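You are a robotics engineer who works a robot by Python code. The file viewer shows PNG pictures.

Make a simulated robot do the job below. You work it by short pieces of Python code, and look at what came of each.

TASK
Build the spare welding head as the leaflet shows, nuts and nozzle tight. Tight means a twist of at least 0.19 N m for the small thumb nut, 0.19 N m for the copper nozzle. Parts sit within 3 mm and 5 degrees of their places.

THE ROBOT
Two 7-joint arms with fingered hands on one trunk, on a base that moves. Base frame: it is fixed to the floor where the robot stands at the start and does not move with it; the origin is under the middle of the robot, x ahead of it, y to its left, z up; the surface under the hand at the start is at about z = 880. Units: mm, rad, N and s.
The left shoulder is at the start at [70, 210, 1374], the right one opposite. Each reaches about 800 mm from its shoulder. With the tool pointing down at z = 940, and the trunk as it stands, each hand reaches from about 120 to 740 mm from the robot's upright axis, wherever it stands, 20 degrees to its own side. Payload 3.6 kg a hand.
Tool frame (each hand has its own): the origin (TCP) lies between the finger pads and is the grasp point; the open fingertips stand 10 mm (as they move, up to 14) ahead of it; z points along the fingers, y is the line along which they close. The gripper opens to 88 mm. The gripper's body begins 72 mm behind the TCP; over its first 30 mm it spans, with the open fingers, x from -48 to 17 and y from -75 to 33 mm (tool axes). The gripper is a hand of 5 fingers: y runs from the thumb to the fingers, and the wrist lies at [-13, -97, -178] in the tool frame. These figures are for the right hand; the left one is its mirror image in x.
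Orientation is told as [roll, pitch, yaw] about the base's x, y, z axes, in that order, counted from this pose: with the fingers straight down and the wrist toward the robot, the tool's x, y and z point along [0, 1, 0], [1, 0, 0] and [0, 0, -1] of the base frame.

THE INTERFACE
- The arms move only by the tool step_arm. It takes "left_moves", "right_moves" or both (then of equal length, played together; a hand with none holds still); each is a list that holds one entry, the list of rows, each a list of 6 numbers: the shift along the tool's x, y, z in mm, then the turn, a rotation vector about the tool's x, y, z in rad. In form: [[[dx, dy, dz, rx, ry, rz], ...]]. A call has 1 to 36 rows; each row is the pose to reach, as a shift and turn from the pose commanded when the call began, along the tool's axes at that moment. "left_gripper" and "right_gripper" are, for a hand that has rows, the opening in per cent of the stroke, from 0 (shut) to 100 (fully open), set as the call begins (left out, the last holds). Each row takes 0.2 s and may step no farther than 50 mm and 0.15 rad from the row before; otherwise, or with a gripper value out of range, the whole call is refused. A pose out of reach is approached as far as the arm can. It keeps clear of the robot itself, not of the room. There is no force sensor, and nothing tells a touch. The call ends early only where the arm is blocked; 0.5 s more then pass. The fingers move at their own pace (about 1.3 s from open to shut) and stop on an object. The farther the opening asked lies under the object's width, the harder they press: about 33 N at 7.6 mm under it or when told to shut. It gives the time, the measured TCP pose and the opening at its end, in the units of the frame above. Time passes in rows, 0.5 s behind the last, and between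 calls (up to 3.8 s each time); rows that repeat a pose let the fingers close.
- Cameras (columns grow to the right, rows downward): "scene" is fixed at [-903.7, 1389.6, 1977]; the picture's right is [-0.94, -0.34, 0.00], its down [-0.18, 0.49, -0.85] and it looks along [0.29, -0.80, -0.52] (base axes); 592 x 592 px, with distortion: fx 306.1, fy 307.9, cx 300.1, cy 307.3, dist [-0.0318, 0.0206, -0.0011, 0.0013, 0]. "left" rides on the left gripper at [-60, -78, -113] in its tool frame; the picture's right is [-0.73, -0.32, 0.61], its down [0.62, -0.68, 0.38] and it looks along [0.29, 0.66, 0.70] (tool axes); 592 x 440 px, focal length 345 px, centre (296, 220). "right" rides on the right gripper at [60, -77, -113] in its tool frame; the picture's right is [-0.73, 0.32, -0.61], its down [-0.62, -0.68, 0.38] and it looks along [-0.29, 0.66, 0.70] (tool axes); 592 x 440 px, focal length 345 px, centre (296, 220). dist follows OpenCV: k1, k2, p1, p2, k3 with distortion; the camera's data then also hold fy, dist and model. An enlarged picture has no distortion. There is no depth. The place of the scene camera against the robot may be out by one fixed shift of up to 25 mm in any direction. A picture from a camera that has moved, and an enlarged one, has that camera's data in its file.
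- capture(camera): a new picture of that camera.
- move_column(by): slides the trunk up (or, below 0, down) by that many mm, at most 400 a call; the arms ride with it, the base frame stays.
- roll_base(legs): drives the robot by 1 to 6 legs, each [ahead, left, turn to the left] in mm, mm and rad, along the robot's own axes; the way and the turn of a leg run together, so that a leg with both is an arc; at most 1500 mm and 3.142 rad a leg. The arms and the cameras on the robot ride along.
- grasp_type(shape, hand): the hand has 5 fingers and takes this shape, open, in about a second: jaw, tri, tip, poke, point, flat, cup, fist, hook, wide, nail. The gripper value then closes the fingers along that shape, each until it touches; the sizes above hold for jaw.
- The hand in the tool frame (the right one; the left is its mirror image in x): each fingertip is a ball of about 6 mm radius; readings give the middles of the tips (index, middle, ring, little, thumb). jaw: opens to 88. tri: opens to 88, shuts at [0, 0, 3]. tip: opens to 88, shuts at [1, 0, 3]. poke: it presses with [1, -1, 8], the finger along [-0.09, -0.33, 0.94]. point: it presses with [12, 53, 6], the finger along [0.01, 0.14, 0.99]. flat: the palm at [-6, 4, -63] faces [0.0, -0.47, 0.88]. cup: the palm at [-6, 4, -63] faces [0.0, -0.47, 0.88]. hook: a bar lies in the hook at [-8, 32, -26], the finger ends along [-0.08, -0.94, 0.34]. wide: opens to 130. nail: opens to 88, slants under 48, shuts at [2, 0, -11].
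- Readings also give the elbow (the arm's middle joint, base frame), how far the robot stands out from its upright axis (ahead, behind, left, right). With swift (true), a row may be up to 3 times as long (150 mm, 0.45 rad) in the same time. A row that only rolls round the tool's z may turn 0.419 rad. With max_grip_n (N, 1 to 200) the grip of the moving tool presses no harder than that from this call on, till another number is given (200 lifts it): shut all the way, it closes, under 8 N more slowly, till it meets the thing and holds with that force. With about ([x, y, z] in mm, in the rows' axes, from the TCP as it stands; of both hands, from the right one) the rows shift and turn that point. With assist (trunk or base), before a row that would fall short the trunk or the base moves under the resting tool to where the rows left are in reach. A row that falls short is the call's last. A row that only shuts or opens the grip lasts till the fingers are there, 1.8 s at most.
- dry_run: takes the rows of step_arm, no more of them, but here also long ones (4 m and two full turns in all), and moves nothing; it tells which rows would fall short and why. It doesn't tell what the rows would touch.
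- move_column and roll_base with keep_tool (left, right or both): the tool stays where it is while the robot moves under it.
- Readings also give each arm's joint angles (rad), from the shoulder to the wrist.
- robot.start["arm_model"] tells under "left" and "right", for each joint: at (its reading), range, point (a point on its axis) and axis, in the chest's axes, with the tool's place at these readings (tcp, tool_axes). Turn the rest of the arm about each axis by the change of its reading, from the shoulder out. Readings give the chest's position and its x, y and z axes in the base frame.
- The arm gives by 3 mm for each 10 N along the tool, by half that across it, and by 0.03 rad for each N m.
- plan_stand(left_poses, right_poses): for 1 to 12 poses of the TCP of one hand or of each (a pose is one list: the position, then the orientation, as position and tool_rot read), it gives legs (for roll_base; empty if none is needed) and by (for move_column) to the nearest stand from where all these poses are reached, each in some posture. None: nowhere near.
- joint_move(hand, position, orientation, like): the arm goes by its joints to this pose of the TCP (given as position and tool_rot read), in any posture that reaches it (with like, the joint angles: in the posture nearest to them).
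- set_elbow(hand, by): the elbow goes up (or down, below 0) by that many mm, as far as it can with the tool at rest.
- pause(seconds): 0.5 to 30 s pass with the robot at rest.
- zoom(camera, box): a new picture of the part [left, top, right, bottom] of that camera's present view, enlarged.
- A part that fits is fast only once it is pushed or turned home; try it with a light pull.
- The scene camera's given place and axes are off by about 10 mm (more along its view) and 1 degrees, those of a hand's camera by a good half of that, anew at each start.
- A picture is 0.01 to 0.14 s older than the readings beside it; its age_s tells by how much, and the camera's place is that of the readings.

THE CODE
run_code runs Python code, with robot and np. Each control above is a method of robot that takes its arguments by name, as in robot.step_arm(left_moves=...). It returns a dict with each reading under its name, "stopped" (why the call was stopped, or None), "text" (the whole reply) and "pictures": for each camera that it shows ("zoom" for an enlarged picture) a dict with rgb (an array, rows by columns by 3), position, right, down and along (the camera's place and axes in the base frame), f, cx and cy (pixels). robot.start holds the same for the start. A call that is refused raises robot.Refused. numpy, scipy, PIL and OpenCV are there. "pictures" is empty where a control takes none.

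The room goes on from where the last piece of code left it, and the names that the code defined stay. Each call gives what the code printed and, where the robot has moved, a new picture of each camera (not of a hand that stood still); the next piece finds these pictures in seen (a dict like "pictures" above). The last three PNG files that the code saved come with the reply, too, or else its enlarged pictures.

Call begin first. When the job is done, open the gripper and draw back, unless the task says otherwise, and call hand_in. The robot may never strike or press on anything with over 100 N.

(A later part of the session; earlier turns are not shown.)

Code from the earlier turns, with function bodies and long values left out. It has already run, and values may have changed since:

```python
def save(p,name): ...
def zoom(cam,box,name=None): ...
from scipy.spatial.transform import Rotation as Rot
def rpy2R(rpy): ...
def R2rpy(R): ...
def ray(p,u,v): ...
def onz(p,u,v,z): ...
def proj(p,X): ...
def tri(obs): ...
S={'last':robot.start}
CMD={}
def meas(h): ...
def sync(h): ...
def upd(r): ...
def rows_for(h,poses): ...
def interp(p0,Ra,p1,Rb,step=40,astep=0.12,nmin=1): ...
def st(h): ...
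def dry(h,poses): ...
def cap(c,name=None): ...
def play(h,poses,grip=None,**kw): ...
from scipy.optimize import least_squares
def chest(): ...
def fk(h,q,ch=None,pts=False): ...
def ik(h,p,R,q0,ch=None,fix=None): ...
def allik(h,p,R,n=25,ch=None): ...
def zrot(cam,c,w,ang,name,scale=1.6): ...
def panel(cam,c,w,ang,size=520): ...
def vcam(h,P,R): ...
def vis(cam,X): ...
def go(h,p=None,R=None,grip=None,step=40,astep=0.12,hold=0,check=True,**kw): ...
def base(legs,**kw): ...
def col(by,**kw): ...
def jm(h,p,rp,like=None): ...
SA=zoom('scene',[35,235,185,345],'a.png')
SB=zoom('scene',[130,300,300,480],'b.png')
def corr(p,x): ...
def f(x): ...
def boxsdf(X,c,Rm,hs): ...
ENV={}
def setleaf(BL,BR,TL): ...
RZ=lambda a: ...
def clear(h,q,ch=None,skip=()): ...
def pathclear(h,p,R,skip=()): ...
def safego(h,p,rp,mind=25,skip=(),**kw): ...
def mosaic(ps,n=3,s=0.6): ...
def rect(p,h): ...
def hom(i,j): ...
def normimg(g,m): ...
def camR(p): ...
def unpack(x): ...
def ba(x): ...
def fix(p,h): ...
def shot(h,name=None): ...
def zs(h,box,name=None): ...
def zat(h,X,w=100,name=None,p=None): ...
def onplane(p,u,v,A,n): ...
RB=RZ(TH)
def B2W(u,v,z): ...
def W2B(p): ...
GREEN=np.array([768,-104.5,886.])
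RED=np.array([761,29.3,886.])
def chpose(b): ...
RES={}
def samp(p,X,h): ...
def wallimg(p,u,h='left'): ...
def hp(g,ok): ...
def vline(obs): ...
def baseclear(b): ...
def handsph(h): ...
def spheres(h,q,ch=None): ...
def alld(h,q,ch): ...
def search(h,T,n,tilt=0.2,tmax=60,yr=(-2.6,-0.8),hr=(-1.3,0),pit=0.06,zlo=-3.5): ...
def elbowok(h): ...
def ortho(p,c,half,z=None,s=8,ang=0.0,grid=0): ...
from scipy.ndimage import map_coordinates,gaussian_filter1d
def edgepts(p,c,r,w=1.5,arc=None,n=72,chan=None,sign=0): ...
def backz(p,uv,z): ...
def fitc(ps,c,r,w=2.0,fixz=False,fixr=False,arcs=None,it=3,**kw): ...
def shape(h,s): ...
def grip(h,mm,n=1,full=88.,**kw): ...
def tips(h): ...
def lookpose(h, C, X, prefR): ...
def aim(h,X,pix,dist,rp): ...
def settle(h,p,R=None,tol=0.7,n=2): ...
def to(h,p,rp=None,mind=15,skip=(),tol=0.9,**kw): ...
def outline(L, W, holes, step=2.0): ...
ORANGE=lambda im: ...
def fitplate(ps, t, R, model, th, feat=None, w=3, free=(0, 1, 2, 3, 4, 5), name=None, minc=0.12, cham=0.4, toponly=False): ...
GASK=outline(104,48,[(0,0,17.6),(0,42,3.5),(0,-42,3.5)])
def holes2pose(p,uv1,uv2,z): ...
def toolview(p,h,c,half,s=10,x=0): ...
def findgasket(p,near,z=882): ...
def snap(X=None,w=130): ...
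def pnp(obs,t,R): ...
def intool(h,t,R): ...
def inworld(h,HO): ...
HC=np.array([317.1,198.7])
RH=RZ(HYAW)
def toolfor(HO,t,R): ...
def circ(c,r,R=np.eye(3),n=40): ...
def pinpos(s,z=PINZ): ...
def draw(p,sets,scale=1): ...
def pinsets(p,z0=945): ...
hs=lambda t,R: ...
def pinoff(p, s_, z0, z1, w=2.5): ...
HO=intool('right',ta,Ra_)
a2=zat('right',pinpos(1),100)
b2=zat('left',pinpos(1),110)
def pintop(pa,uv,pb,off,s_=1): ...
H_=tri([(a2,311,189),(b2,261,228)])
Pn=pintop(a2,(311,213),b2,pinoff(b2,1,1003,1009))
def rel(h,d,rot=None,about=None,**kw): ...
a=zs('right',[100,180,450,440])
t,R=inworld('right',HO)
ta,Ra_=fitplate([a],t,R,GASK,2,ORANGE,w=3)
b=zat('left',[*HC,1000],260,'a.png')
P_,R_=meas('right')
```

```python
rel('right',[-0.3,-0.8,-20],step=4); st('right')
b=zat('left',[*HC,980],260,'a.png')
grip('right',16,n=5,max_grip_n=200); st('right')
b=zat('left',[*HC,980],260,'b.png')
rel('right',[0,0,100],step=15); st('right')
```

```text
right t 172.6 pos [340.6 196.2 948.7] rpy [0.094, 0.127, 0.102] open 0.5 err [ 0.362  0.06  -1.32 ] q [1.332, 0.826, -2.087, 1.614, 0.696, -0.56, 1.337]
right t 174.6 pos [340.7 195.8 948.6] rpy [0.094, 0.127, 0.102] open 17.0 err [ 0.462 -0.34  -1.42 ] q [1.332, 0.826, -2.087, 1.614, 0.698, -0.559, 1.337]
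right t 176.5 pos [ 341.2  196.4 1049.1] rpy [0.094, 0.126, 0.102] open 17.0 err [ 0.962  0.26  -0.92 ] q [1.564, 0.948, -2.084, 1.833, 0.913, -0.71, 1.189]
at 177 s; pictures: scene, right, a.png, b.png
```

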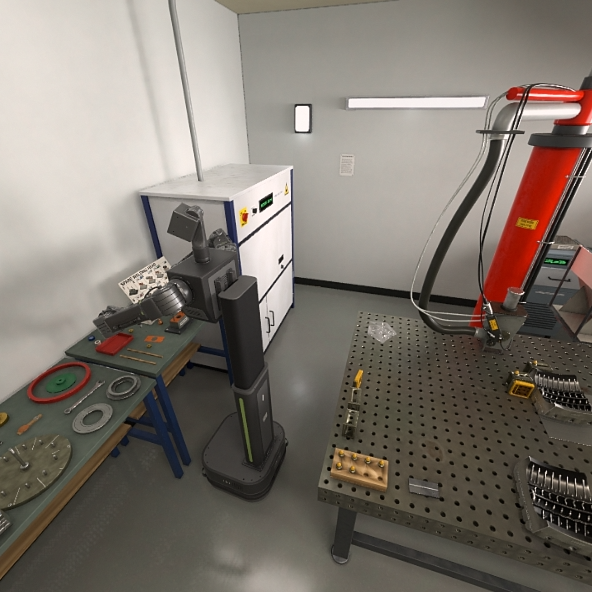

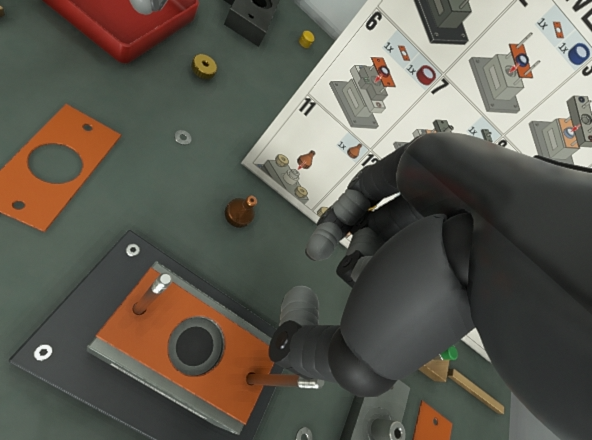

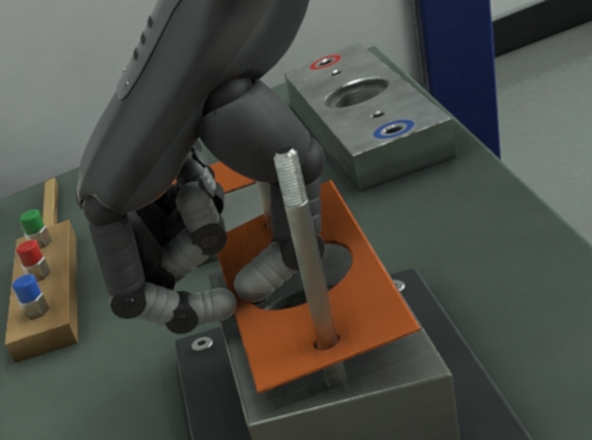

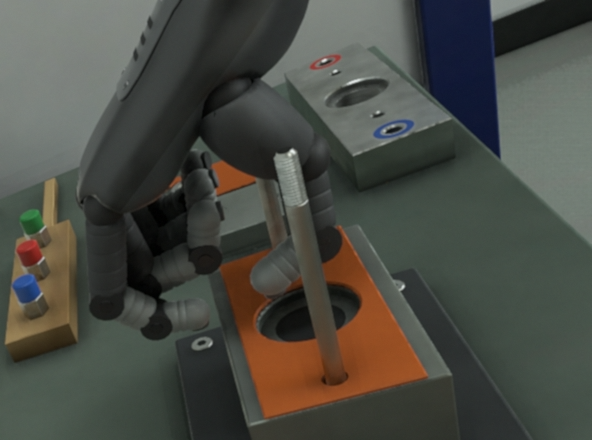

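```python
a=zat('right',[*HC,945],230);fitplate([a],[*HC,945],RH,GASK,2,ORANGE,w=3,name='a.png')
print(S['last']['right_elbow'],S['last']['left_elbow'],S['last']['robot x, y, heading'],S['last']['chest position'])
ch0=(np.array([0,0,1375.]),np.eye(3))
for q in ([-0.6,0.15,0,0.8,0,0,0],[-0.7,0.15,0,1.2,0,-0.6,0],[-0.9,0.2,0,1.6,0,-1.0,0],[-1.0,0.15,0,2.3,0,-0.8,0],[-0.9,0.15,0,2.4,0,0.3,0]):
    p,R,Pp=fk('right',np.array(q,float),ch0,True);print(q,p.round(),R2rpy(R).round(2),Pp[3].round(),Pp[5].round())
```

```text
fit [317.55 198.59 945.51] rot [-0.001  0.007  0.077] med 0.054 [208]
[89.9, -24.3, 1380.4] [160.2, 704.9, 1270.5] [-180.9, 419.6, 0.0] [-173.8, 418.6, 1395.3]
[-0.6, 0.15, 0, 0.8, 0, 0, 0] [ -37. -302.  616.] [-0.14  0.45  0.03] [ -79. -258. 1108.] [ -48. -291.  819.]
[-0.7, 0.15, 0, 1.2, 0, -0.6, 0] [ -38. -292.  659.] [-0.15  0.74 -0.01] [-105. -258. 1124.] [  11. -277.  856.]
[-0.9, 0.2, 0, 1.6, 0, -1.0, 0] [ -69. -300.  742.] [-0.21  0.94 -0.01] [-149. -273. 1165.] [  17. -277.  924.]
[-1.0, 0.15, 0, 2.3, 0, -0.8, 0] [ 169. -226.  889.] [-0.08  0.15  0.11] [-171. -258. 1186.] [ 100. -232. 1080.]
[-0.9, 0.15, 0, 2.4, 0, 0.3, 0] [ 335. -191. 1127.] [-0.22 -1.14  0.32] [-151. -258. 1163.] [ 136. -229. 1113.]
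at 177 s; pictures: a.png
```

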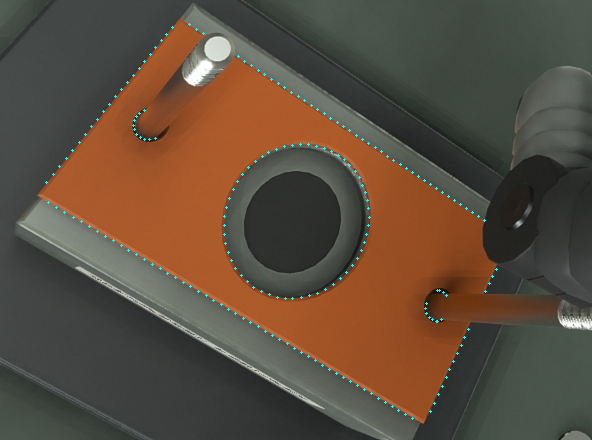

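```python
to('left',[400,470,1080],[0,-0.1,-0.6],tol=None)
rel('right',[0,0,20])
base([[-140,0,0]])
to('right',[40,130,960],[0,0,0.0],tol=None)
QPARK=np.array([-1.0,0.22,0,1.45,0,-0.8,0])
p,R=fk('right',QPARK);print(p,R2rpy(R))
q0=np.array(S['last']['right_joint angles'])
for s in np.linspace(0,1,7): print(fk('right',q0+(QPARK-q0)*s)[0],clear('right',q0+(QPARK-q0)*s)['table'])
```

```text
left t 178.8 pos [ 399.3  470.4 1079.6] rpy [0.003, -0.101, -0.597] open 87.6 err [-0.7  0.4 -0.4] q [1.103, 0.595, -1.393, 1.646, 0.787, -0.848, 0.592]
base [-319.1, 421.2, 0.001] [-313.1, 419.5, 1395.3]
right t 183.5 pos [ 39.  129.1 959. ] rpy [0.003, -0.004, 0.002] open 17.0 err [-1.  -0.9 -1. ] q [1.096, 1.292, -2.094, 2.166, -0.08, -0.846, 1.763]
[-478.073  101.253  759.61 ] [-0.214  0.997  0.005]
[ 37.33  128.052 961.656] (143, 0)
[ 46.281 184.76  922.119] (112, 1)
[ 35.175 236.262 880.731] (99, 5)
[ -1.538 255.417 832.861] (120, 5)
[-84.305 230.242 775.742] (202, 5)
[-241.738  169.816  732.457] (353, 8)
[-478.073  101.253  759.61 ] (526, 14)
at 184 s; pictures: scene, right, left
```

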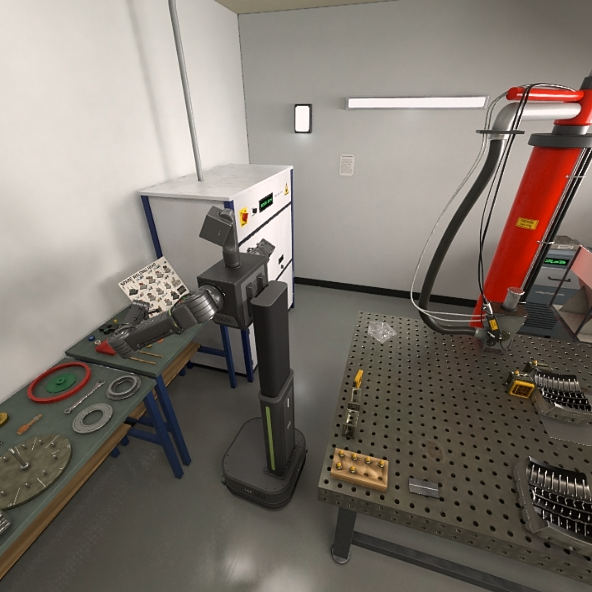

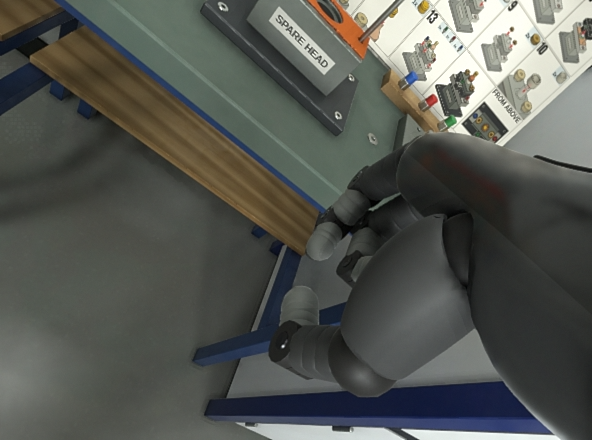

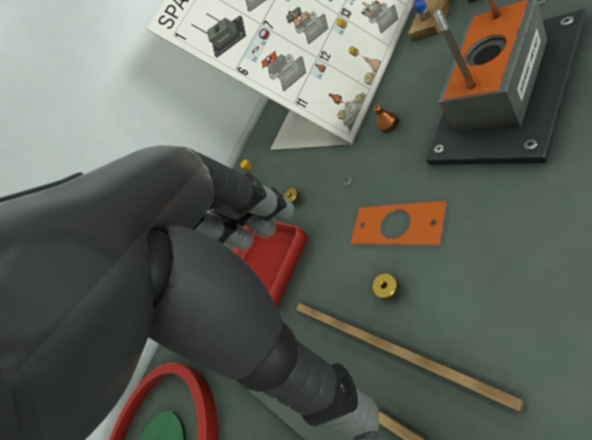

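```python
U1=shot('right')
for n,u,v,z in [('leg',193,351,0),('leg',199,364,0),('cab',207,401,0),('cab',205,416,0),('edge',300,175,880),('edge',130,30,880)]: print(n,W2B(onz(U1,u,v,z)))
to('right',[0,250,860],[0,0.1,0.9],tol=None)
U2=shot('right','a.png')
```

```text
leg [ 267.787 -148.953    0.   ]
leg [ 243.12  -183.757    0.   ]
cab [ 163.697 -254.127    0.   ]
cab [ 127.196 -266.21     0.   ]
edge [194.022 112.311 880.   ]
edge [197.691 278.382 880.   ]
right t 185.7 pos [  0.5 249.8 860.5] rpy [-0.005, 0.094, 0.901] open 17.0 err [ 0.5 -0.2  0.5] q [1.037, 0.864, -2.232, 1.857, -0.117, -0.445, 1.279]
at 186 s; pictures: scene, right, a.png
```

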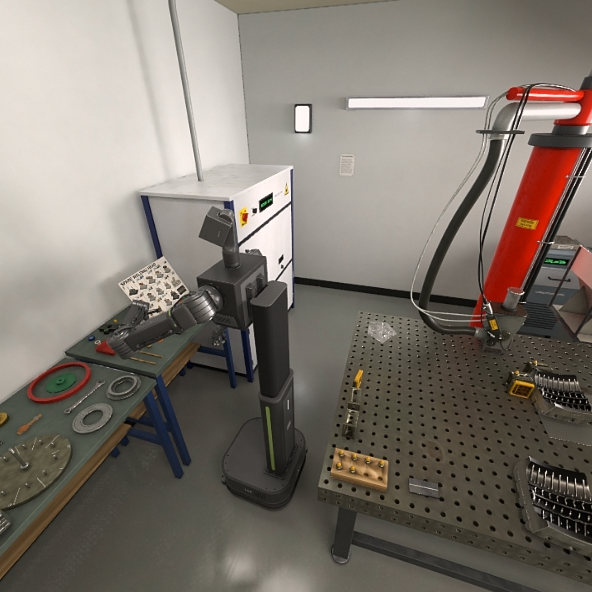

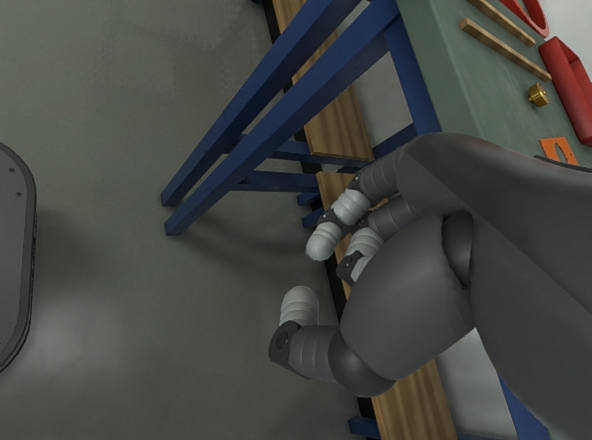

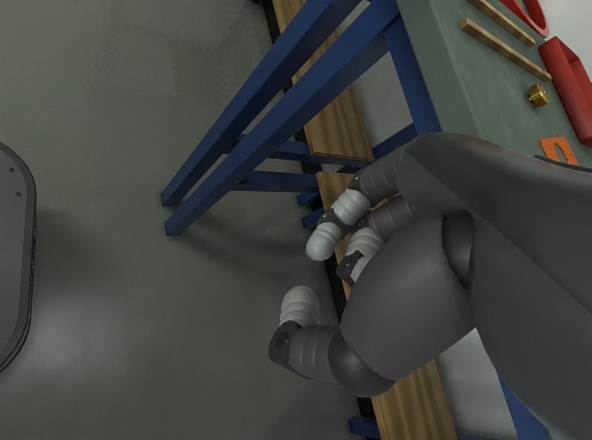

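```python
for n,u,v,z in [('legL',166,236,0),('legL',179,235,0),('legL',165,222,0),('leg2',162,206,0)]: print(n,W2B(onz(U2,u,v,z)))
print('shelf corner',[W2B(x) for x in [tri([(U2,316,173),(U1,30,57)])[0]]])
for z in (200,230,260): print('base front',z,onz(U2,37,230,z),onz(U2,0,141,z))
to('right',[-20,150,860],[0,0.2,0.2],tol=None)
p,R=fk('right',QPARK)
jm('right',p,R2rpy(R),QPARK); print(S['last']['stands out'],S['last']['right_elbow'])
```

```text
legL [236.452 509.634   0.   ]
legL [274.041 510.798   0.   ]
legL [238.479 551.942   0.   ]
leg2 [235.53  601.459  -0.   ]
shelf corner [array([540.768, 572.408, 348.242])]
base front 200 [-95.768 472.944 200.   ] [-160.892  649.48   200.   ]
base front 230 [-95.524 463.799 230.   ] [-158.14   633.537  230.   ]
base front 260 [-95.281 454.654 260.   ] [-155.389  617.593  260.   ]
right t 187.4 pos [-20.4 149.  859.3] rpy [-0.001, 0.201, 0.203] open 17.0 err [-0.4 -1.  -0.7] q [0.86, 1.103, -2.061, 1.918, -0.066, -0.691, 1.649]
right t 191.4 pos [-477.4  101.7  756.1] rpy [-0.213, 0.996, 0.01] open 17.0 err [-0.127  0.747 -0.879] q [-0.995, 0.234, -0.009, 1.445, 0.009, -0.799, 0.003]
[645.0, 267.0, 426.0, 359.0] [-484.6, 142.3, 1207.8]
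at 191 s; pictures: scene, right
```

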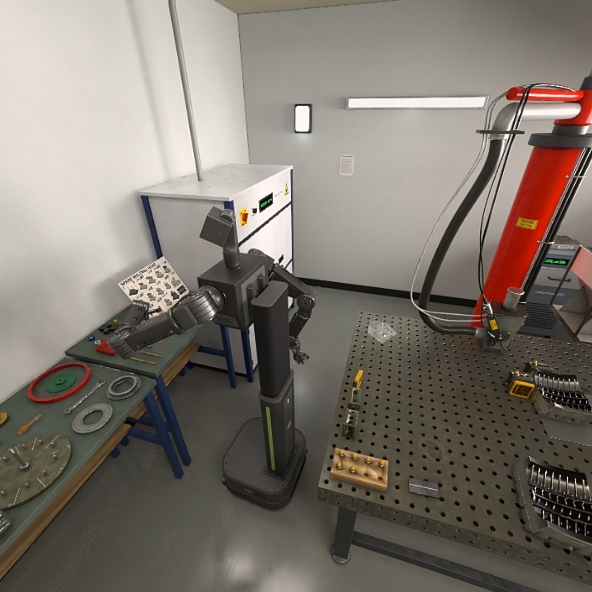

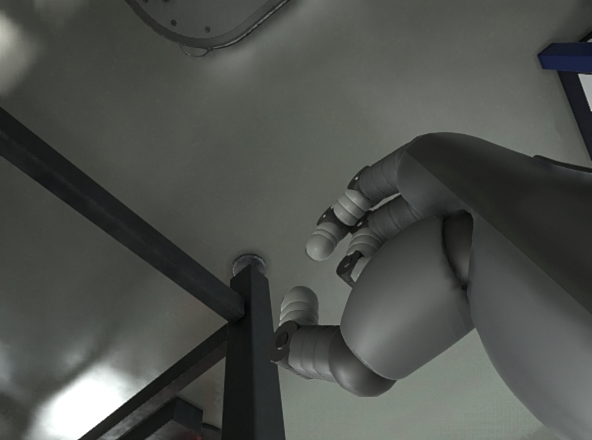

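```python
SE=zoom('scene',[150,350,330,530],'a.png')
U3=shot('right')
pts=[(SA,318,412,(730,313,890)),(SA,380,450,(553,359.6,890)),(SA,442,453,(470.5,318.5,881.5)),(SA,458,430,(492,261,881)),(SA,360,410,(686,274,881)),(SB,209,544,tuple(B2W(236.5,552,0))),(SB,183,587,tuple(B2W(235.5,643,0))),(SB,158,30,(313.8,240.4,1026.8)),(SB,186,4,(320.6,157,1026.8))]
s=least_squares(f:=lambda x:np.r_[np.concatenate([proj(corr(p,x),np.array(X))-[u,v] for p,u,v,X in pts]),x[:3]/0.017*2,x[3:]/18*2],np.zeros(6),loss='soft_l1');XS=s.x;print(XS,s.fun.round(1))
E=corr(SE,XS);b0=np.array([-319.1,421.2,0])
def sq(z,hx,hy,r,c=(0,0)):
    o=[]
    for k,(sx,sy) in enumerate(((1,1),(-1,1),(-1,-1),(1,-1))):
        for th in np.linspace(k*np.pi/2,(k+1)*np.pi/2,8): o.append((c[0]+sx*(hx-r)+r*np.cos(th),c[1]+sy*(hy-r)+r*np.sin(th),z))
    return np.array(o)
save(draw(E,[(sq(200,230,250,110)+b0,(255,0,0)),(sq(30,267,267,120)+b0,(0,255,0)),(sq(860,55,115,25,(-95,0))+b0,(0,255,255))],1.6),'a.png')
save(draw(U3,[(sq(200,230,250,110)+b0,(255,0,0)),(sq(30,267,267,120)+b0,(0,255,0))]),'b.png')
```

```text
[ 0.016  0.005 -0.001  2.611 -1.132  6.232] [-0.1  1.1  0.5  1.8  2.2 -0.9  2.2 -0.7 -0.2  0.1 -0.2 -0.1 -0.4  0.6 -1.8 -2.5 -2.2 -0.1  1.8  0.6 -0.1  0.3 -0.1  0.7]
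at 191 s; pictures: a.png, b.png
```

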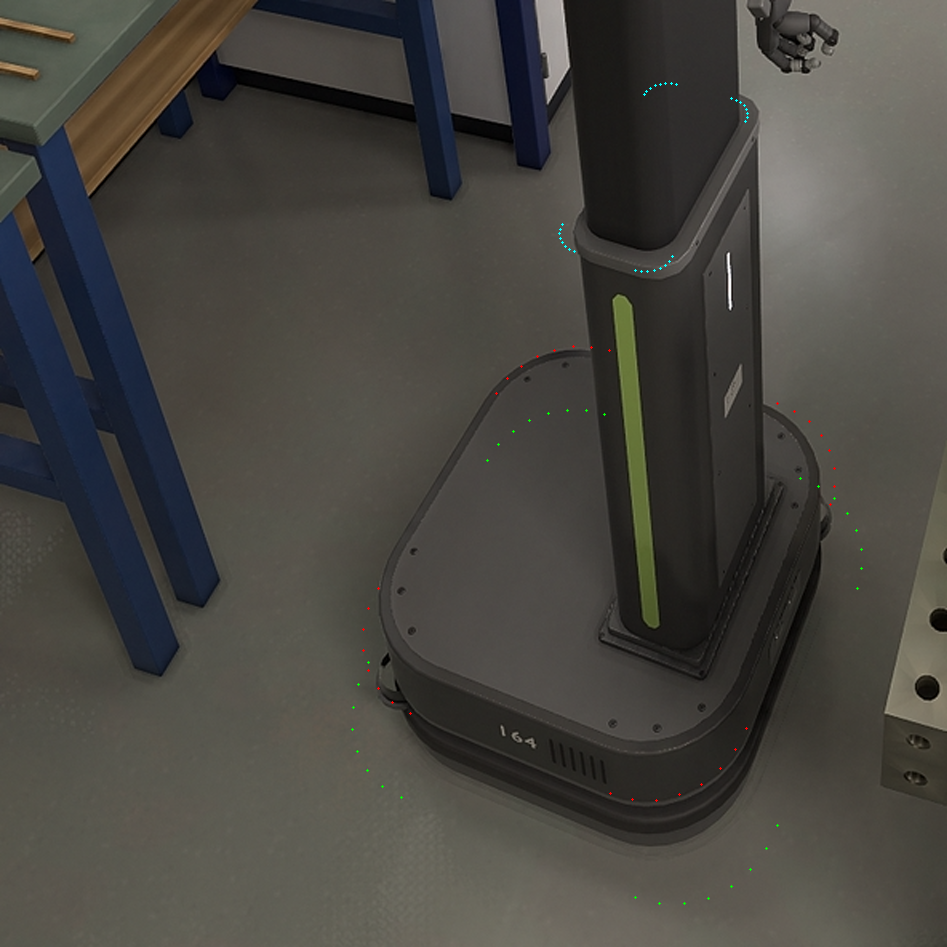

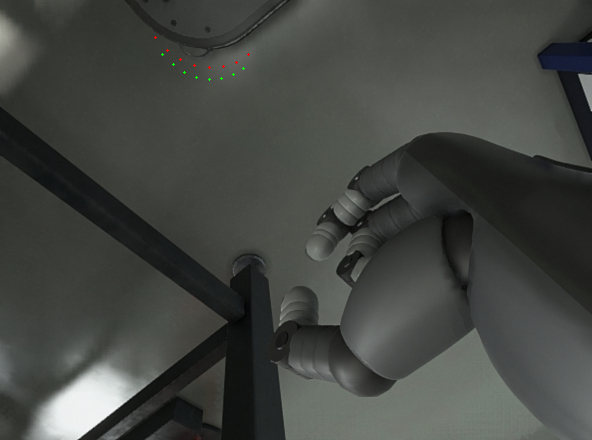

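```python
ENV['cab']=(B2W(452,-254-490,770),RB,np.array([328,490,770.]))
def baseclear(b):
    Rm=RZ(b[2]);c=np.array([b[0],b[1],0])
    colp=np.array([[-50,88,0],[-50,-88,0],[-58,108,0],[-58,-108,0],[-78,116,0],[-78,-116,0],[-150,116,0],[-150,-116,0]])@Rm.T+c
    d1=195-(colp@RB)[:,0]
    cor=(np.array([[115,115,0],[115,-115,0],[-115,115,0],[-115,-115,0]])@Rm.T+c)@RB
    tt=np.linspace(0,1,7)[:,None];ed=np.vstack([cor[i]+(cor[j]-cor[i])*tt for i,j in ((0,1),(0,2),(1,3),(2,3))])
    d2=boxsdf(ed,np.array([536,580,0]),np.eye(3),np.array([300,70,500]))-135
    d3=boxsdf(ed,np.array([536,-170,0]),np.eye(3),np.array([300,21,500]))-135
    d4=boxsdf(ed,np.array([500,-484,0]),np.eye(3),np.array([375,230,500]))-135
    return np.r_[d1,d2.min(),d3.min(),d4.min(),700-135-cor[:,0].max()]
GREEN[2]=RED[2]=889
for nme,T,tl in (('green',GREEN,0.25),('red',RED,0.2)):
    RES[nme,tl]=search('left',T,30,tilt=tl,tmax=40,pit=0.03);print(nme,tl,len(RES[nme,tl]))
    for o in RES[nme,tl][:12:2]: print('  ',o)
print(baseclear([70,220,0,0]))
```

```text
green 0.25 30
   (984, 14, 1.3, array([ 87.6 , 100.67,  -1.04, -29.59]), array([ 1.36,  0.94, -2.49,  0.93, -2.78, -0.47, -2.1 ]), array([ 0.18,  0.02, -1.73]), 29, {'leaf': (14, 22), 'wall': (21, 14), 'table': (0, 0), 'gus1': (153, 28), 'gus2': (37, 11)})
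   (1196, 15, 1.6, array([ 98.95, 107.67,  -0.95, -95.46]), array([ 1.56,  0.97, -2.39,  1.15,  2.78, -0.38, -1.38]), array([ 0.13,  0.04, -1.63]), 27, {'leaf': (15, 23), 'wall': (22, 14), 'table': (0, 0), 'gus1': (119, 29), 'gus2': (29, 11)})
   (1232, 15, 1.7, array([ 99.06, 107.62,  -0.95, -90.57]), array([ 1.53,  0.97, -2.36,  1.14,  2.76, -0.38, -1.37]), array([ 0.13,  0.04, -1.63]), 27, {'leaf': (15, 23), 'wall': (22, 14), 'table': (0, 0), 'gus1': (119, 29), 'gus2': (29, 11)})
   (2252, 4, 2.1, array([  55.24,  113.82,   -1.39, -162.03]), array([2.49, 1.18, 2.49, 1.23, 0.69, 0.65, 0.94]), array([ 0.15,  0.03, -1.7 ]), 25, {'leaf': (4, 22), 'wall': (18, 14), 'table': (0, 0), 'gus1': (170, 23), 'gus2': (36, 11)})
   (4948, -3, 2.7, array([  61.41,  113.  ,   -1.36, -122.23]), array([ 2.89,  1.42,  2.49,  1.32,  2.78, -0.25, -0.98]), array([ 0.02,  0.05, -1.18]), 22, {'leaf': (-3, 21), 'wall': (12, 5), 'table': (1, 0), 'gus1': (138, 28), 'gus2': (5, 11)})
   (7297, -30, 0.3, array([ -0.98,  84.96,  -1.37, -39.82]), array([ 0.44,  1.01, -0.03,  0.11,  1.86, -1.  , -2.01]), array([ 0.25, -0.03, -1.68]), 34, {'leaf': (-30, 22), 'wall': (36, 2), 'table': (0, 0), 'gus1': (134, 27), 'gus2': (31, 11)})
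red 0.2 30
   (18, 30, 0.3, array([ 165.06,  219.67,   -0.25, -349.85]), array([ 1.44,  0.23, -1.2 ,  1.14,  1.49, -1.14, -0.59]), array([ 0.2 , -0.03, -1.61]), 35, {'leaf': (35, 28), 'wall': (30, 2), 'table': (0, 0), 'gus1': (39, 21), 'gus2': (67, 4)})
   (18, 30, 0.3, array([ 110.42,  227.74,   -0.7 , -285.81]), array([ 1.31,  0.93, -1.26,  1.42,  1.56, -0.96, -0.56]), array([ 0.2 , -0.03, -1.61]), 35, {'leaf': (35, 28), 'wall': (30, 2), 'table': (0, 0), 'gus1': (51, 20), 'gus2': (67, 4)})
   (18, 30, 0.3, array([ 157.71,  233.85,   -0.31, -323.66]), array([ 1.37,  0.27, -1.15,  1.15,  1.41, -1.13, -0.59]), array([ 0.2 , -0.03, -1.61]), 35, {'leaf': (35, 28), 'wall': (30, 2), 'table': (0, 0), 'gus1': (40, 21), 'gus2': (67, 4)})
   (18, 30, 0.3, array([  97.15,  241.24,   -0.69, -344.65]), array([ 1.29,  0.78, -0.97,  1.29,  1.44, -1.21, -0.59]), array([ 0.2 , -0.03, -1.61]), 35, {'leaf': (35, 29), 'wall': (30, 2), 'table': (0, 0), 'gus1': (35, 21), 'gus2': (67, 4)})
   (18, 30, 0.3, array([ 105.17,  221.71,   -0.75, -285.93]), array([ 0.99,  0.91, -0.75,  1.45,  1.36, -1.16, -0.59]), array([ 0.2 , -0.03, -1.61]), 35, {'leaf': (35, 29), 'wall': (30, 2), 'table': (0, 0), 'gus1': (38, 21), 'gus2': (67, 4)})
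   (18, 30, 0.3, array([ 115.33,  230.  ,   -0.66, -270.68]), array([ 1.16,  0.81, -1.04,  1.38,  1.42, -1.04, -0.57]), array([ 0.2 , -0.03, -1.61]), 35, {'leaf': (35, 28), 'wall': (30, 2), 'table': (0, 0), 'gus1': (45, 21), 'gus2': (67, 4)})
[153.415 165.777 159.99  175.163 179.379 195.675 251.201 267.497  55.876 109.748 210.746 356.926]
at 191 s; pictures: none, as the robot has not moved
```

```python
def baseto(x,y,hd,**kw):
    bx,by,bh=S['last']['robot x, y, heading']; d=RZ(-bh)@[x-bx,y-by,0]
    legs=[]
    if np.linalg.norm(d)>1: legs.append([float(d[0]),float(d[1]),0.])
    if abs(hd-bh)>0.004: legs.append([0.,0.,float(hd-bh)])
    return base(legs,**kw)
to('left',[110,620,1100],[0,-0.1,-0.3],tol=None)
baseto(-150,205,0.0)
baseto(80,205,0.0)
col(-100); st('left')
shape('left','tri'); print(tips('left').tolist())
grip('left',34,n=6);print(S['last']['left_opening'],tips('left').tolist())
shape('left','tip'); print(tips('left').tolist())
grip('left',34,n=6);print(S['last']['left_opening'],tips('left').tolist())
```

```text
left t 193.9 pos [ 108.1  619.4 1099.9] rpy [-0.002, -0.106, -0.303] open 87.6 err [-1.9 -0.6 -0.1] q [0.84, 1.239, -1.281, 2.354, 0.485, -0.972, 1.044]
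base [-148.7, 205.1, -0.001] [-148.3, 203.2, 1395.9]
base [79.5, 203.9, -0.002] [74.1, 204.4, 1394.8]
chest [78.1, 204.3, 1294.5]
left t 200.0 pos [ 506.3  402.4 1000.9] rpy [-0.003, -0.106, -0.307] open 87.6 err [0. 0. 0.] q [0.836, 1.239, -1.276, 2.354, 0.489, -0.974, 1.04]
[[-7.3, 49.3, 2.0], [6.5, 49.2, 2.8], [21.4, -6.1, -43.0], [31.2, -7.8, -46.2], [-0.1, -49.2, 0.7]]
33.1 [[-7.1, 22.9, 3.5], [6.8, 22.6, 2.9], [20.7, -6.2, -46.2], [31.0, -7.1, -52.1], [0.4, -22.7, 2.4]]
[[-0.1, 49.2, 2.1], [8.7, -3.4, -36.3], [20.7, -6.2, -46.2], [31.0, -7.1, -52.1], [-0.1, -49.4, 1.5]]
33.0 [[0.5, 22.7, 2.7], [8.2, -2.6, -39.0], [21.2, -6.1, -46.8], [30.3, -6.4, -52.3], [-0.8, -23.8, 3.1]]
at 207 s; pictures: scene, right, left
```

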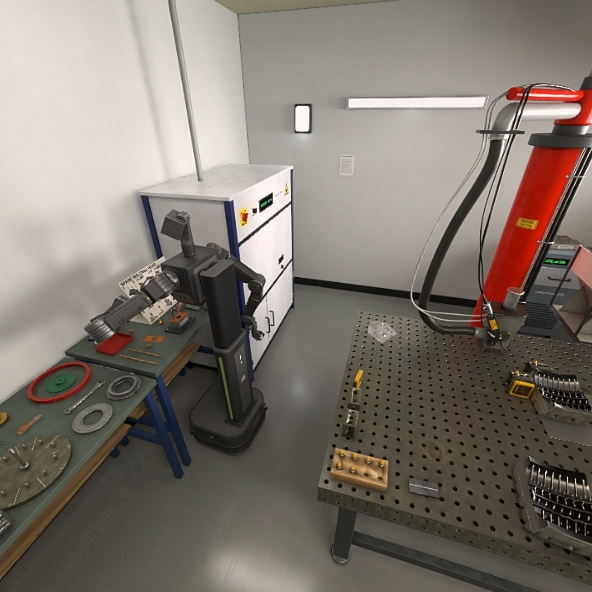

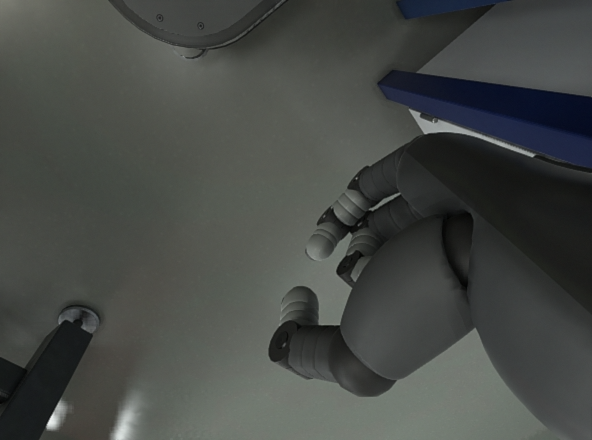

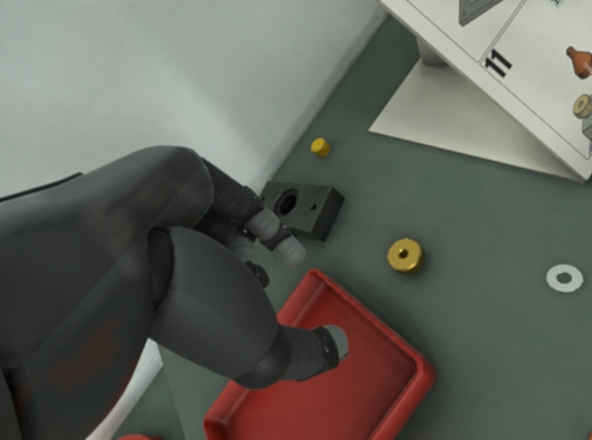

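```python
shape('left','tri'); grip('left',52,n=4)
to('left',[640,560,960],[0,0,-0.3],tol=None)
F1=shot('left'); B1=zat('left',[715,498,888],140); W1=zat('left',[645,517,888],140)
to('left',[660,470,960],[0,0,-0.5],tol=None)
F2=shot('left'); K2=zat('left',[700,380,895],220); Y2=zat('left',[730,313,888],100)
save(np.hstack([F1['rgb'],B1['rgb']]),'a.png');save(np.hstack([W1['rgb'],K2['rgb'],Y2['rgb']]),'b.png')
```

```text
left t 211.4 pos [639.4 558.7 959.9] rpy [-0.005, 0.0, -0.302] open 52.1 err [-0.6 -1.3 -0.1] q [0.988, 1.145, -1.285, 1.541, 1.257, -0.675, 0.141]
left t 212.6 pos [659.6 467.8 959.9] rpy [0.002, 0.002, -0.497] open 52.1 err [-0.4 -2.2 -0.1] q [1.056, 0.969, -1.33, 1.531, 1.234, -0.728, 0.086]
at 213 s; pictures: scene, left, a.png, b.png
```

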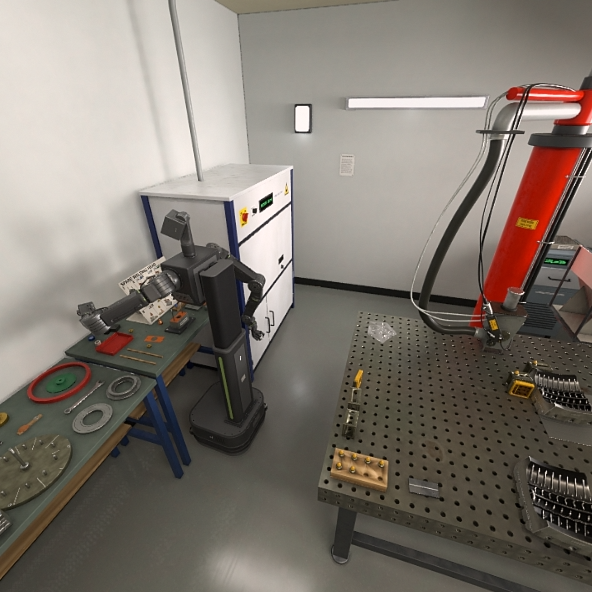

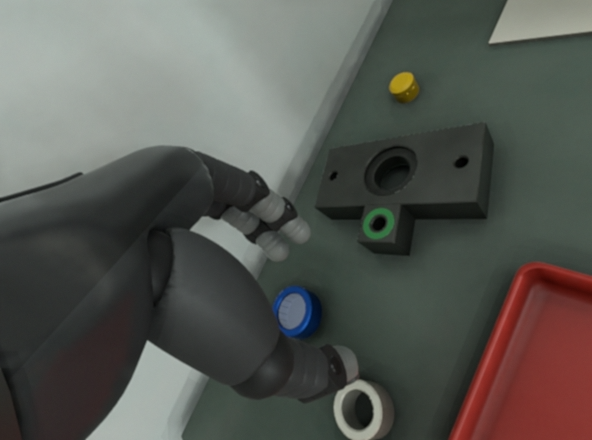

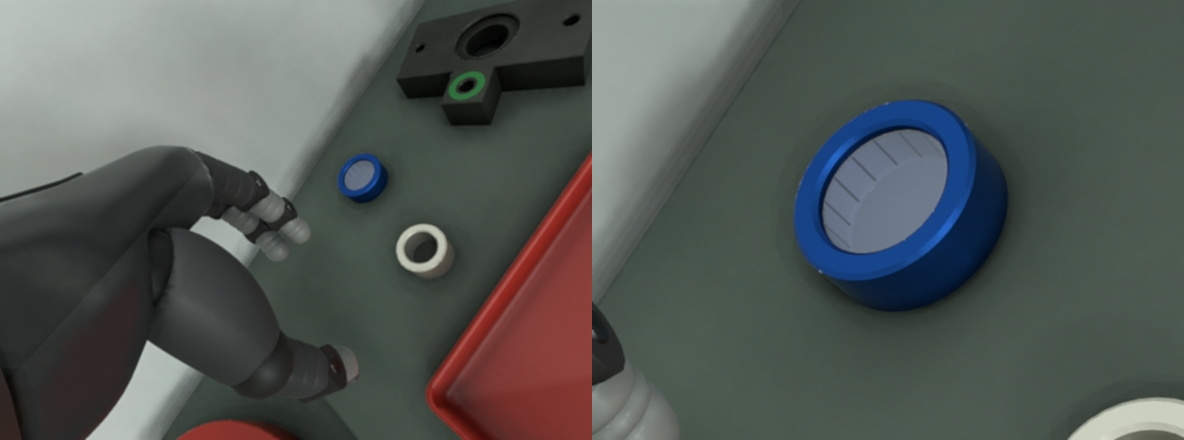

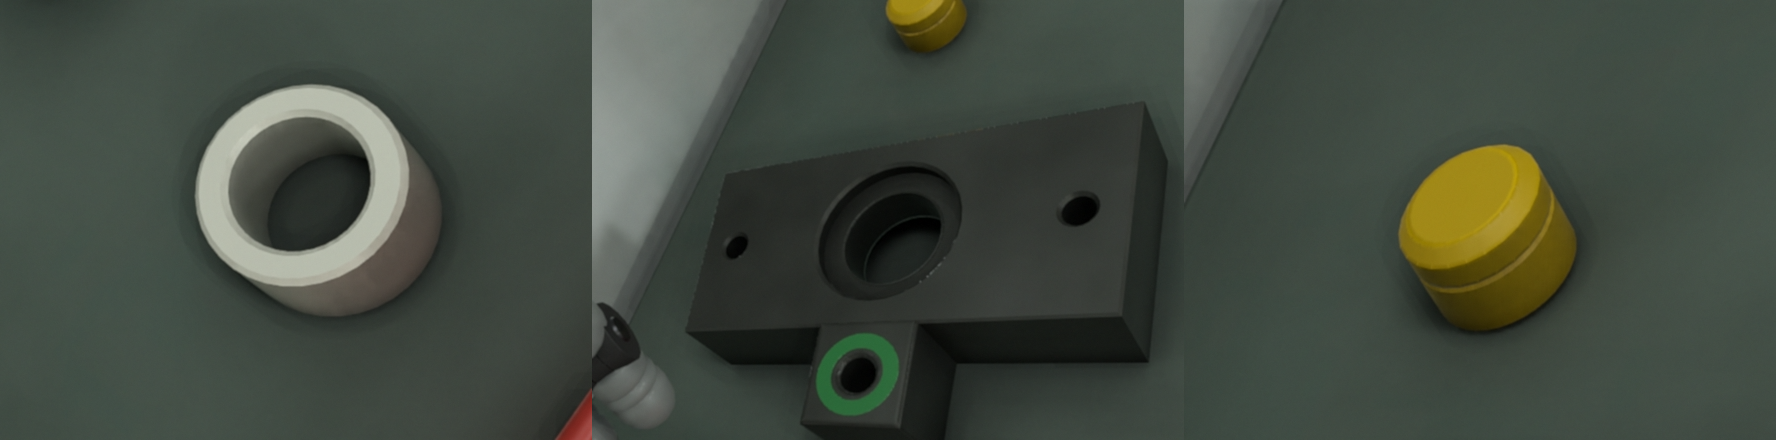

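```python
def cylpts(p,c,r,h,R=np.eye(3),ch=0.6,n=64,toprim=False):
    # c = centre of the bottom face; returns silhouette points in the object's frame and outward 3d normals
    th=np.linspace(0,2*np.pi,n,endpoint=False);N=np.c_[np.cos(th),np.sin(th),0*th]
    cam=R.T@(p['position']-c);facing=((cam-N*r)*N).sum(1)>0
    return N,facing
def fitcyl(ps,c,r,h,feat=None,free='xyrh',w=3,name=None,ch=0.5,R=np.eye(3),minc=0.06,quiet=False):
    x=np.r_[c,r,h,0,0].astype(float);idx=['xyzrhab'.index(k) for k in free]
    def model(x,N,fac):
        Rn=Rot.from_rotvec([x[5]/20,x[6]/20,0]).as_matrix()@R
        return (N*(x[3]-ch*0.4)+np.outer(np.where(fac,ch*0.4,x[4]-ch*0.4),[0,0,1]))@Rn.T+x[:3]
    for ww in (w,w/2,max(0.7,w/4)):
        D=[]
        for p in ps:
            N,fac=cylpts(p,x[:3],x[3],x[4],R);X=model(x,N,fac);uv0=proj(p,X)
            ta=proj(p,X+0.1*np.c_[-N[:,1],N[:,0],0*N[:,0]]@R.T)-uv0;ta/=np.linalg.norm(ta,axis=1)[:,None];nn=np.c_[-ta[:,1],ta[:,0]]
            nn*=np.sign(((proj(p,X+0.1*N@R.T)-uv0)*nn).sum(1))[:,None]
            s_=((x[:3]-p['position'])@p['along'])/p['f'];rr=np.arange(-ww,ww+1e-6,0.04)/s_
            uv=uv0[:,None]+nn[:,None]*rr[None,:,None];im=p['rgb'].astype(float)
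            chs=[feat(im)] if feat else [np.log(im[...,i]+15) for i in range(3)]
            sg=max(1,1.0*s_/0.04)
            Gd=[gaussian_filter1d(map_coordinates(c_,[uv[...,1]-.5,uv[...,0]-.5],order=1),sg,axis=1,order=1,mode='nearest')*sg*2.5 for c_ in chs]
            g=-Gd[0] if feat else np.sqrt(sum(y**2 for y in Gd)/3)
            kk=g.argmax(1);u=uv[np.arange(len(N)),kk]
            ok=(kk>1)&(kk<len(rr)-2)&(g.max(1)>minc)&(u[:,0]>3)&(u[:,0]<im.shape[1]-3)&(u[:,1]>3)&(u[:,1]<im.shape[0]-3)
            D.append((p,N[ok],fac[ok],u[ok],nn[ok],s_))
        def f(y):
            z=x.copy();z[idx]+=y
            return np.r_[np.concatenate([((proj(p,model(z,N,fac))-u)*nn).sum(1)*s_ for p,N,fac,u,nn,s_ in D]),y*0.003]
        s=least_squares(f,np.zeros(len(idx)),loss='cauchy',f_scale=max(0.1,ww/8));x[idx]+=s.x
    if name: save(np.hstack([draw(p,[(model(x,N,fac),(0,255,255))]) for p,N,fac,u,nn,s_ in D]),name)
    if not quiet: print('cyl',x[:3].round(2),'r %.2f h %.2f'%tuple(x[3:5]),'tilt',(x[5:]/20).round(3),'med',round(float(np.median(abs(s.fun))),3),[len(d[1]) for d in D])
    return x
def chroma(v): 
    v=np.array(v,float); return lambda im:(im@v)/(im.sum(-1)+25)
BLUEF=chroma([-1,-0.3,1.3]);YELF=chroma([1,0.6,-1.6]);REDF=chroma([1.4,-0.7,-0.7]);GRNF=chroma([-1.2,1.4,-0.2]);BRIGHT=lambda im:np.log(im[...,0]+15)
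c=onz(B1,294,190,893);xb=fitcyl([B1],[c[0],c[1],880],16,13,BLUEF,name='a.png')
c=onz(W1,302,185,895);xw=fitcyl([W1],[c[0],c[1],880],13,15,BRIGHT,name='b.png')
c=onz(Y2,280,197,895);xy=fitcyl([Y2],[c[0],c[1],880],9,15,YELF,name='c.png',ch=1.2)
print('black holes',tri([(K2,487,208),(F1,571,19)]),tri([(K2,144,245),(F1,420,48)]),tri([(K2,266,374),(F1,467,85)]))
```

```text
cyl [716.84 495.03 880.  ] r 17.18 h 12.81 tilt [0. 0.] med 0.034 [64]
cyl [644.76 513.59 880.  ] r 14.32 h 14.83 tilt [0. 0.] med 0.021 [64]
cyl [727.9  313.27 880.  ] r 9.41 h 13.78 tilt [0. 0.] med 0.033 [64]
black holes (array([653.822, 369.921, 902.42 ]), array([0.31, 0.31])) (array([735.482, 397.403, 900.772]), array([0.02, 0.02])) (array([681.249, 418.726, 903.009]), array([0.12, 0.12]))
at 213 s; pictures: a.png, b.png, c.png
```

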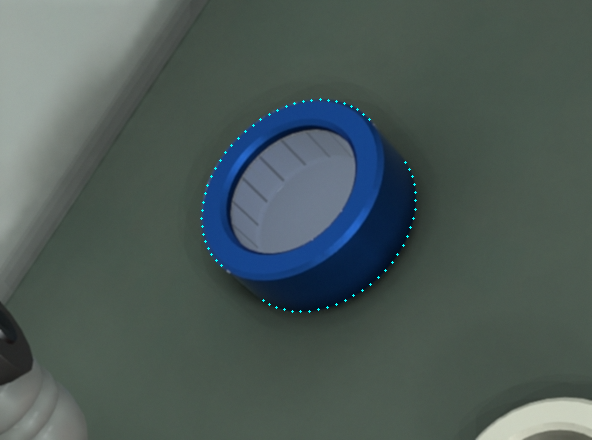

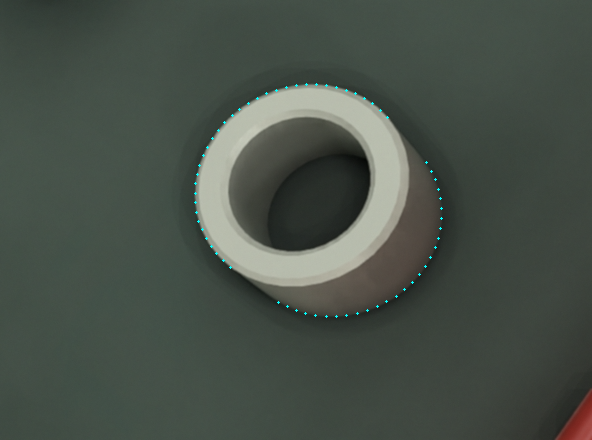

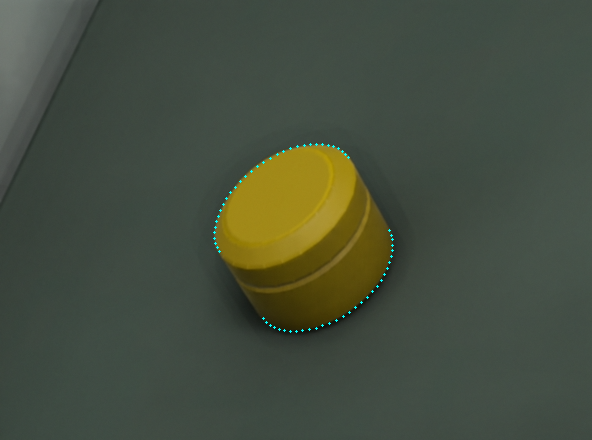

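```python
def pickcyl(h,c,r,hh,feat,rp,ztip,F=10,op=None,above=22,tipz=3.0,lift=30,yoff=0.0,dofit=True):
    R=rpy2R(rp);c=np.array(c,float)
    T=lambda c,z:np.array([c[0],c[1],z])-R@[0,yoff,tipz]
    to(h,T(c,ztip+above),R,mind=None,step=20,tol=None,grip=(op or 2*r+14)/0.88,max_grip_n=200)
    if dofit:
        p=zat(h,c+[0,0,hh/2],170);x=fitcyl([p],c,r,hh,feat,free='xy',w=3,name='c.png')
        if np.linalg.norm(x[:2]-c[:2])>4: raise RuntimeError('moved?')
        c=x[:3]
    to(h,T(c,ztip+6),R,mind=None,step=10,tol=0.8)
    go(h,T(c,ztip),R,step=4);st(h)
    p=zat(h,c+[0,0,hh/2],170,'b.png')
    play(h,[CMD[h]]*4,grip=0,max_grip_n=F);st(h);print(tips(h).tolist())
    if lift:
        rel(h,[0,0,lift],step=8);st(h)
    return c
c=pickcyl('left',xb[:3],17.1,12.8,BLUEF,[0,0,-0.5],889.5)
p=zat('left',c+[0,0,36],150);x=fitcyl([p],c+[0,0,30],17.15,12.8,BLUEF,free='xyzab',name='a.png')
```

```text
left t 214.2 pos [715.7 493.4 914.3] rpy [0.0, 0.003, -0.5] open 46.8 err [-1.139 -1.626 -0.2  ] q [1.031, 0.756, -1.281, 1.061, 1.477, -0.681, -0.325]
cyl [714.8  493.46 880.  ] r 17.10 h 12.80 tilt [0. 0.] med 0.127 [64]
left t 216.5 pos [716.1 493.5 899.7] rpy [0.0, 0.003, -0.5] open 46.8 err [1.298 0.044 1.2  ] q [1.007, 0.733, -1.272, 1.021, 1.485, -0.66, -0.358]
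left t 217.6 pos [714.5 492.4 895.3] rpy [0.0, 0.003, -0.5] open 46.8 err [-0.302 -1.056  2.8  ] q [0.998, 0.723, -1.267, 1.004, 1.491, -0.653, -0.375]
left t 219.7 pos [714.5 492.4 895.4] rpy [0.0, 0.003, -0.5] open 27.7 err [-0.302 -1.056  2.9  ] q [0.998, 0.723, -1.267, 1.004, 1.491, -0.653, -0.375]
[[-7.4, 19.0, 3.0], [7.9, 19.0, 2.5], [21.5, -5.5, -51.9], [30.0, -6.8, -56.5], [-0.5, -21.4, 2.1]]
left t 221.0 pos [714.2 494.2 923.7] rpy [0.002, 0.003, -0.5] open 27.7 err [-0.602  0.744  1.2  ] q [1.054, 0.778, -1.304, 1.098, 1.475, -0.688, -0.295]
cyl [715.48 495.86 909.89] r 17.15 h 12.80 tilt [ 0.032 -0.031] med 0.04 [49]
at 221 s; pictures: scene, left, c.png, b.png, a.png
```

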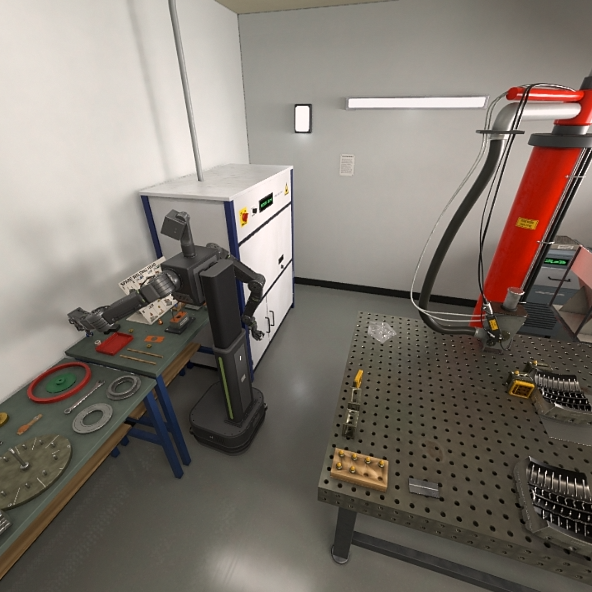

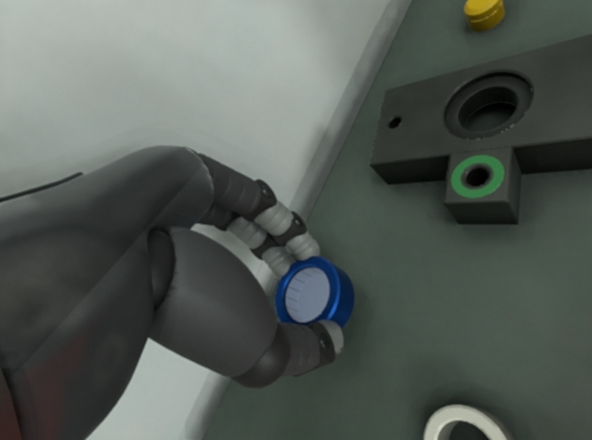

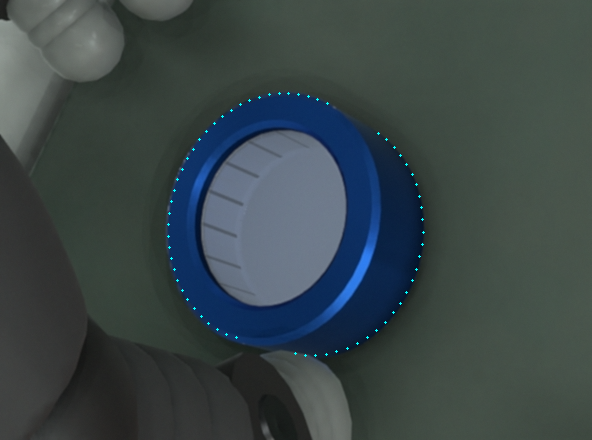

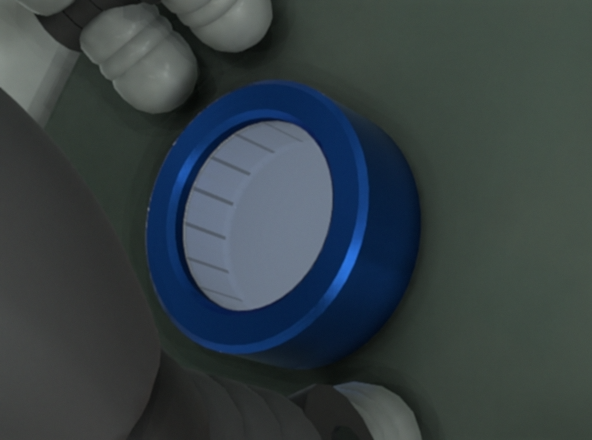

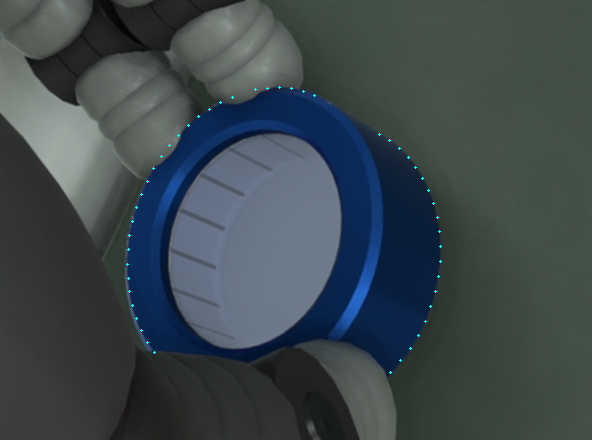

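```python
def cylintool(h,x):
    return intool(h,x[:3],Rot.from_rotvec([x[5]/20,x[6]/20,0]).as_matrix())
HO=cylintool('left',x)
to('left',[700,490,980],None,tol=None,step=25)
to('left',[520,420,1000],[0,0,-0.62],tol=None,step=30)
col(100)
baseto(-130,220,0)
to('left',[317,199,1075],[0,0,-0.62],tol=None,step=30,skip=())
p=shot('left');
t,R=inworld('left',HO);p=zat('left',t+[0,0,6],150);x=fitcyl([p],t,17.15,12.8,BLUEF,free='xyzab',name='a.png');HO=cylintool('left',x);print(HO[0])
```

```text
left t 222.0 pos [700.  490.2 980.8] rpy [0.002, 0.001, -0.5] open 27.4 err [0.  0.2 0.8] q [1.121, 0.895, -1.292, 1.325, 1.395, -0.785, -0.124]
left t 224.2 pos [ 519.1  420.2 1000.5] rpy [-0.004, -0.003, -0.62] open 27.2 err [-0.9  0.2  0.5] q [0.986, 1.269, -1.33, 2.182, 0.997, -0.796, 0.421]
chest [79.3, 203.4, 1394.3]
base [-133.2, 221.2, -0.0] [-128.2, 221.2, 1394.1]
left t 230.7 pos [ 313.8  198.6 1076.2] rpy [0.003, -0.004, -0.62] open 26.7 err [-3.2 -0.4  1.2] q [0.995, 0.496, -1.419, 1.995, 0.562, -1.216, 0.89]
cyl [ 314.65  199.79 1060.35] r 17.15 h 12.80 tilt [ 0.043 -0.027] med 0.019 [46]
[ 1.419 -0.064 15.857]
at 231 s; pictures: scene, right, left, a.png
```

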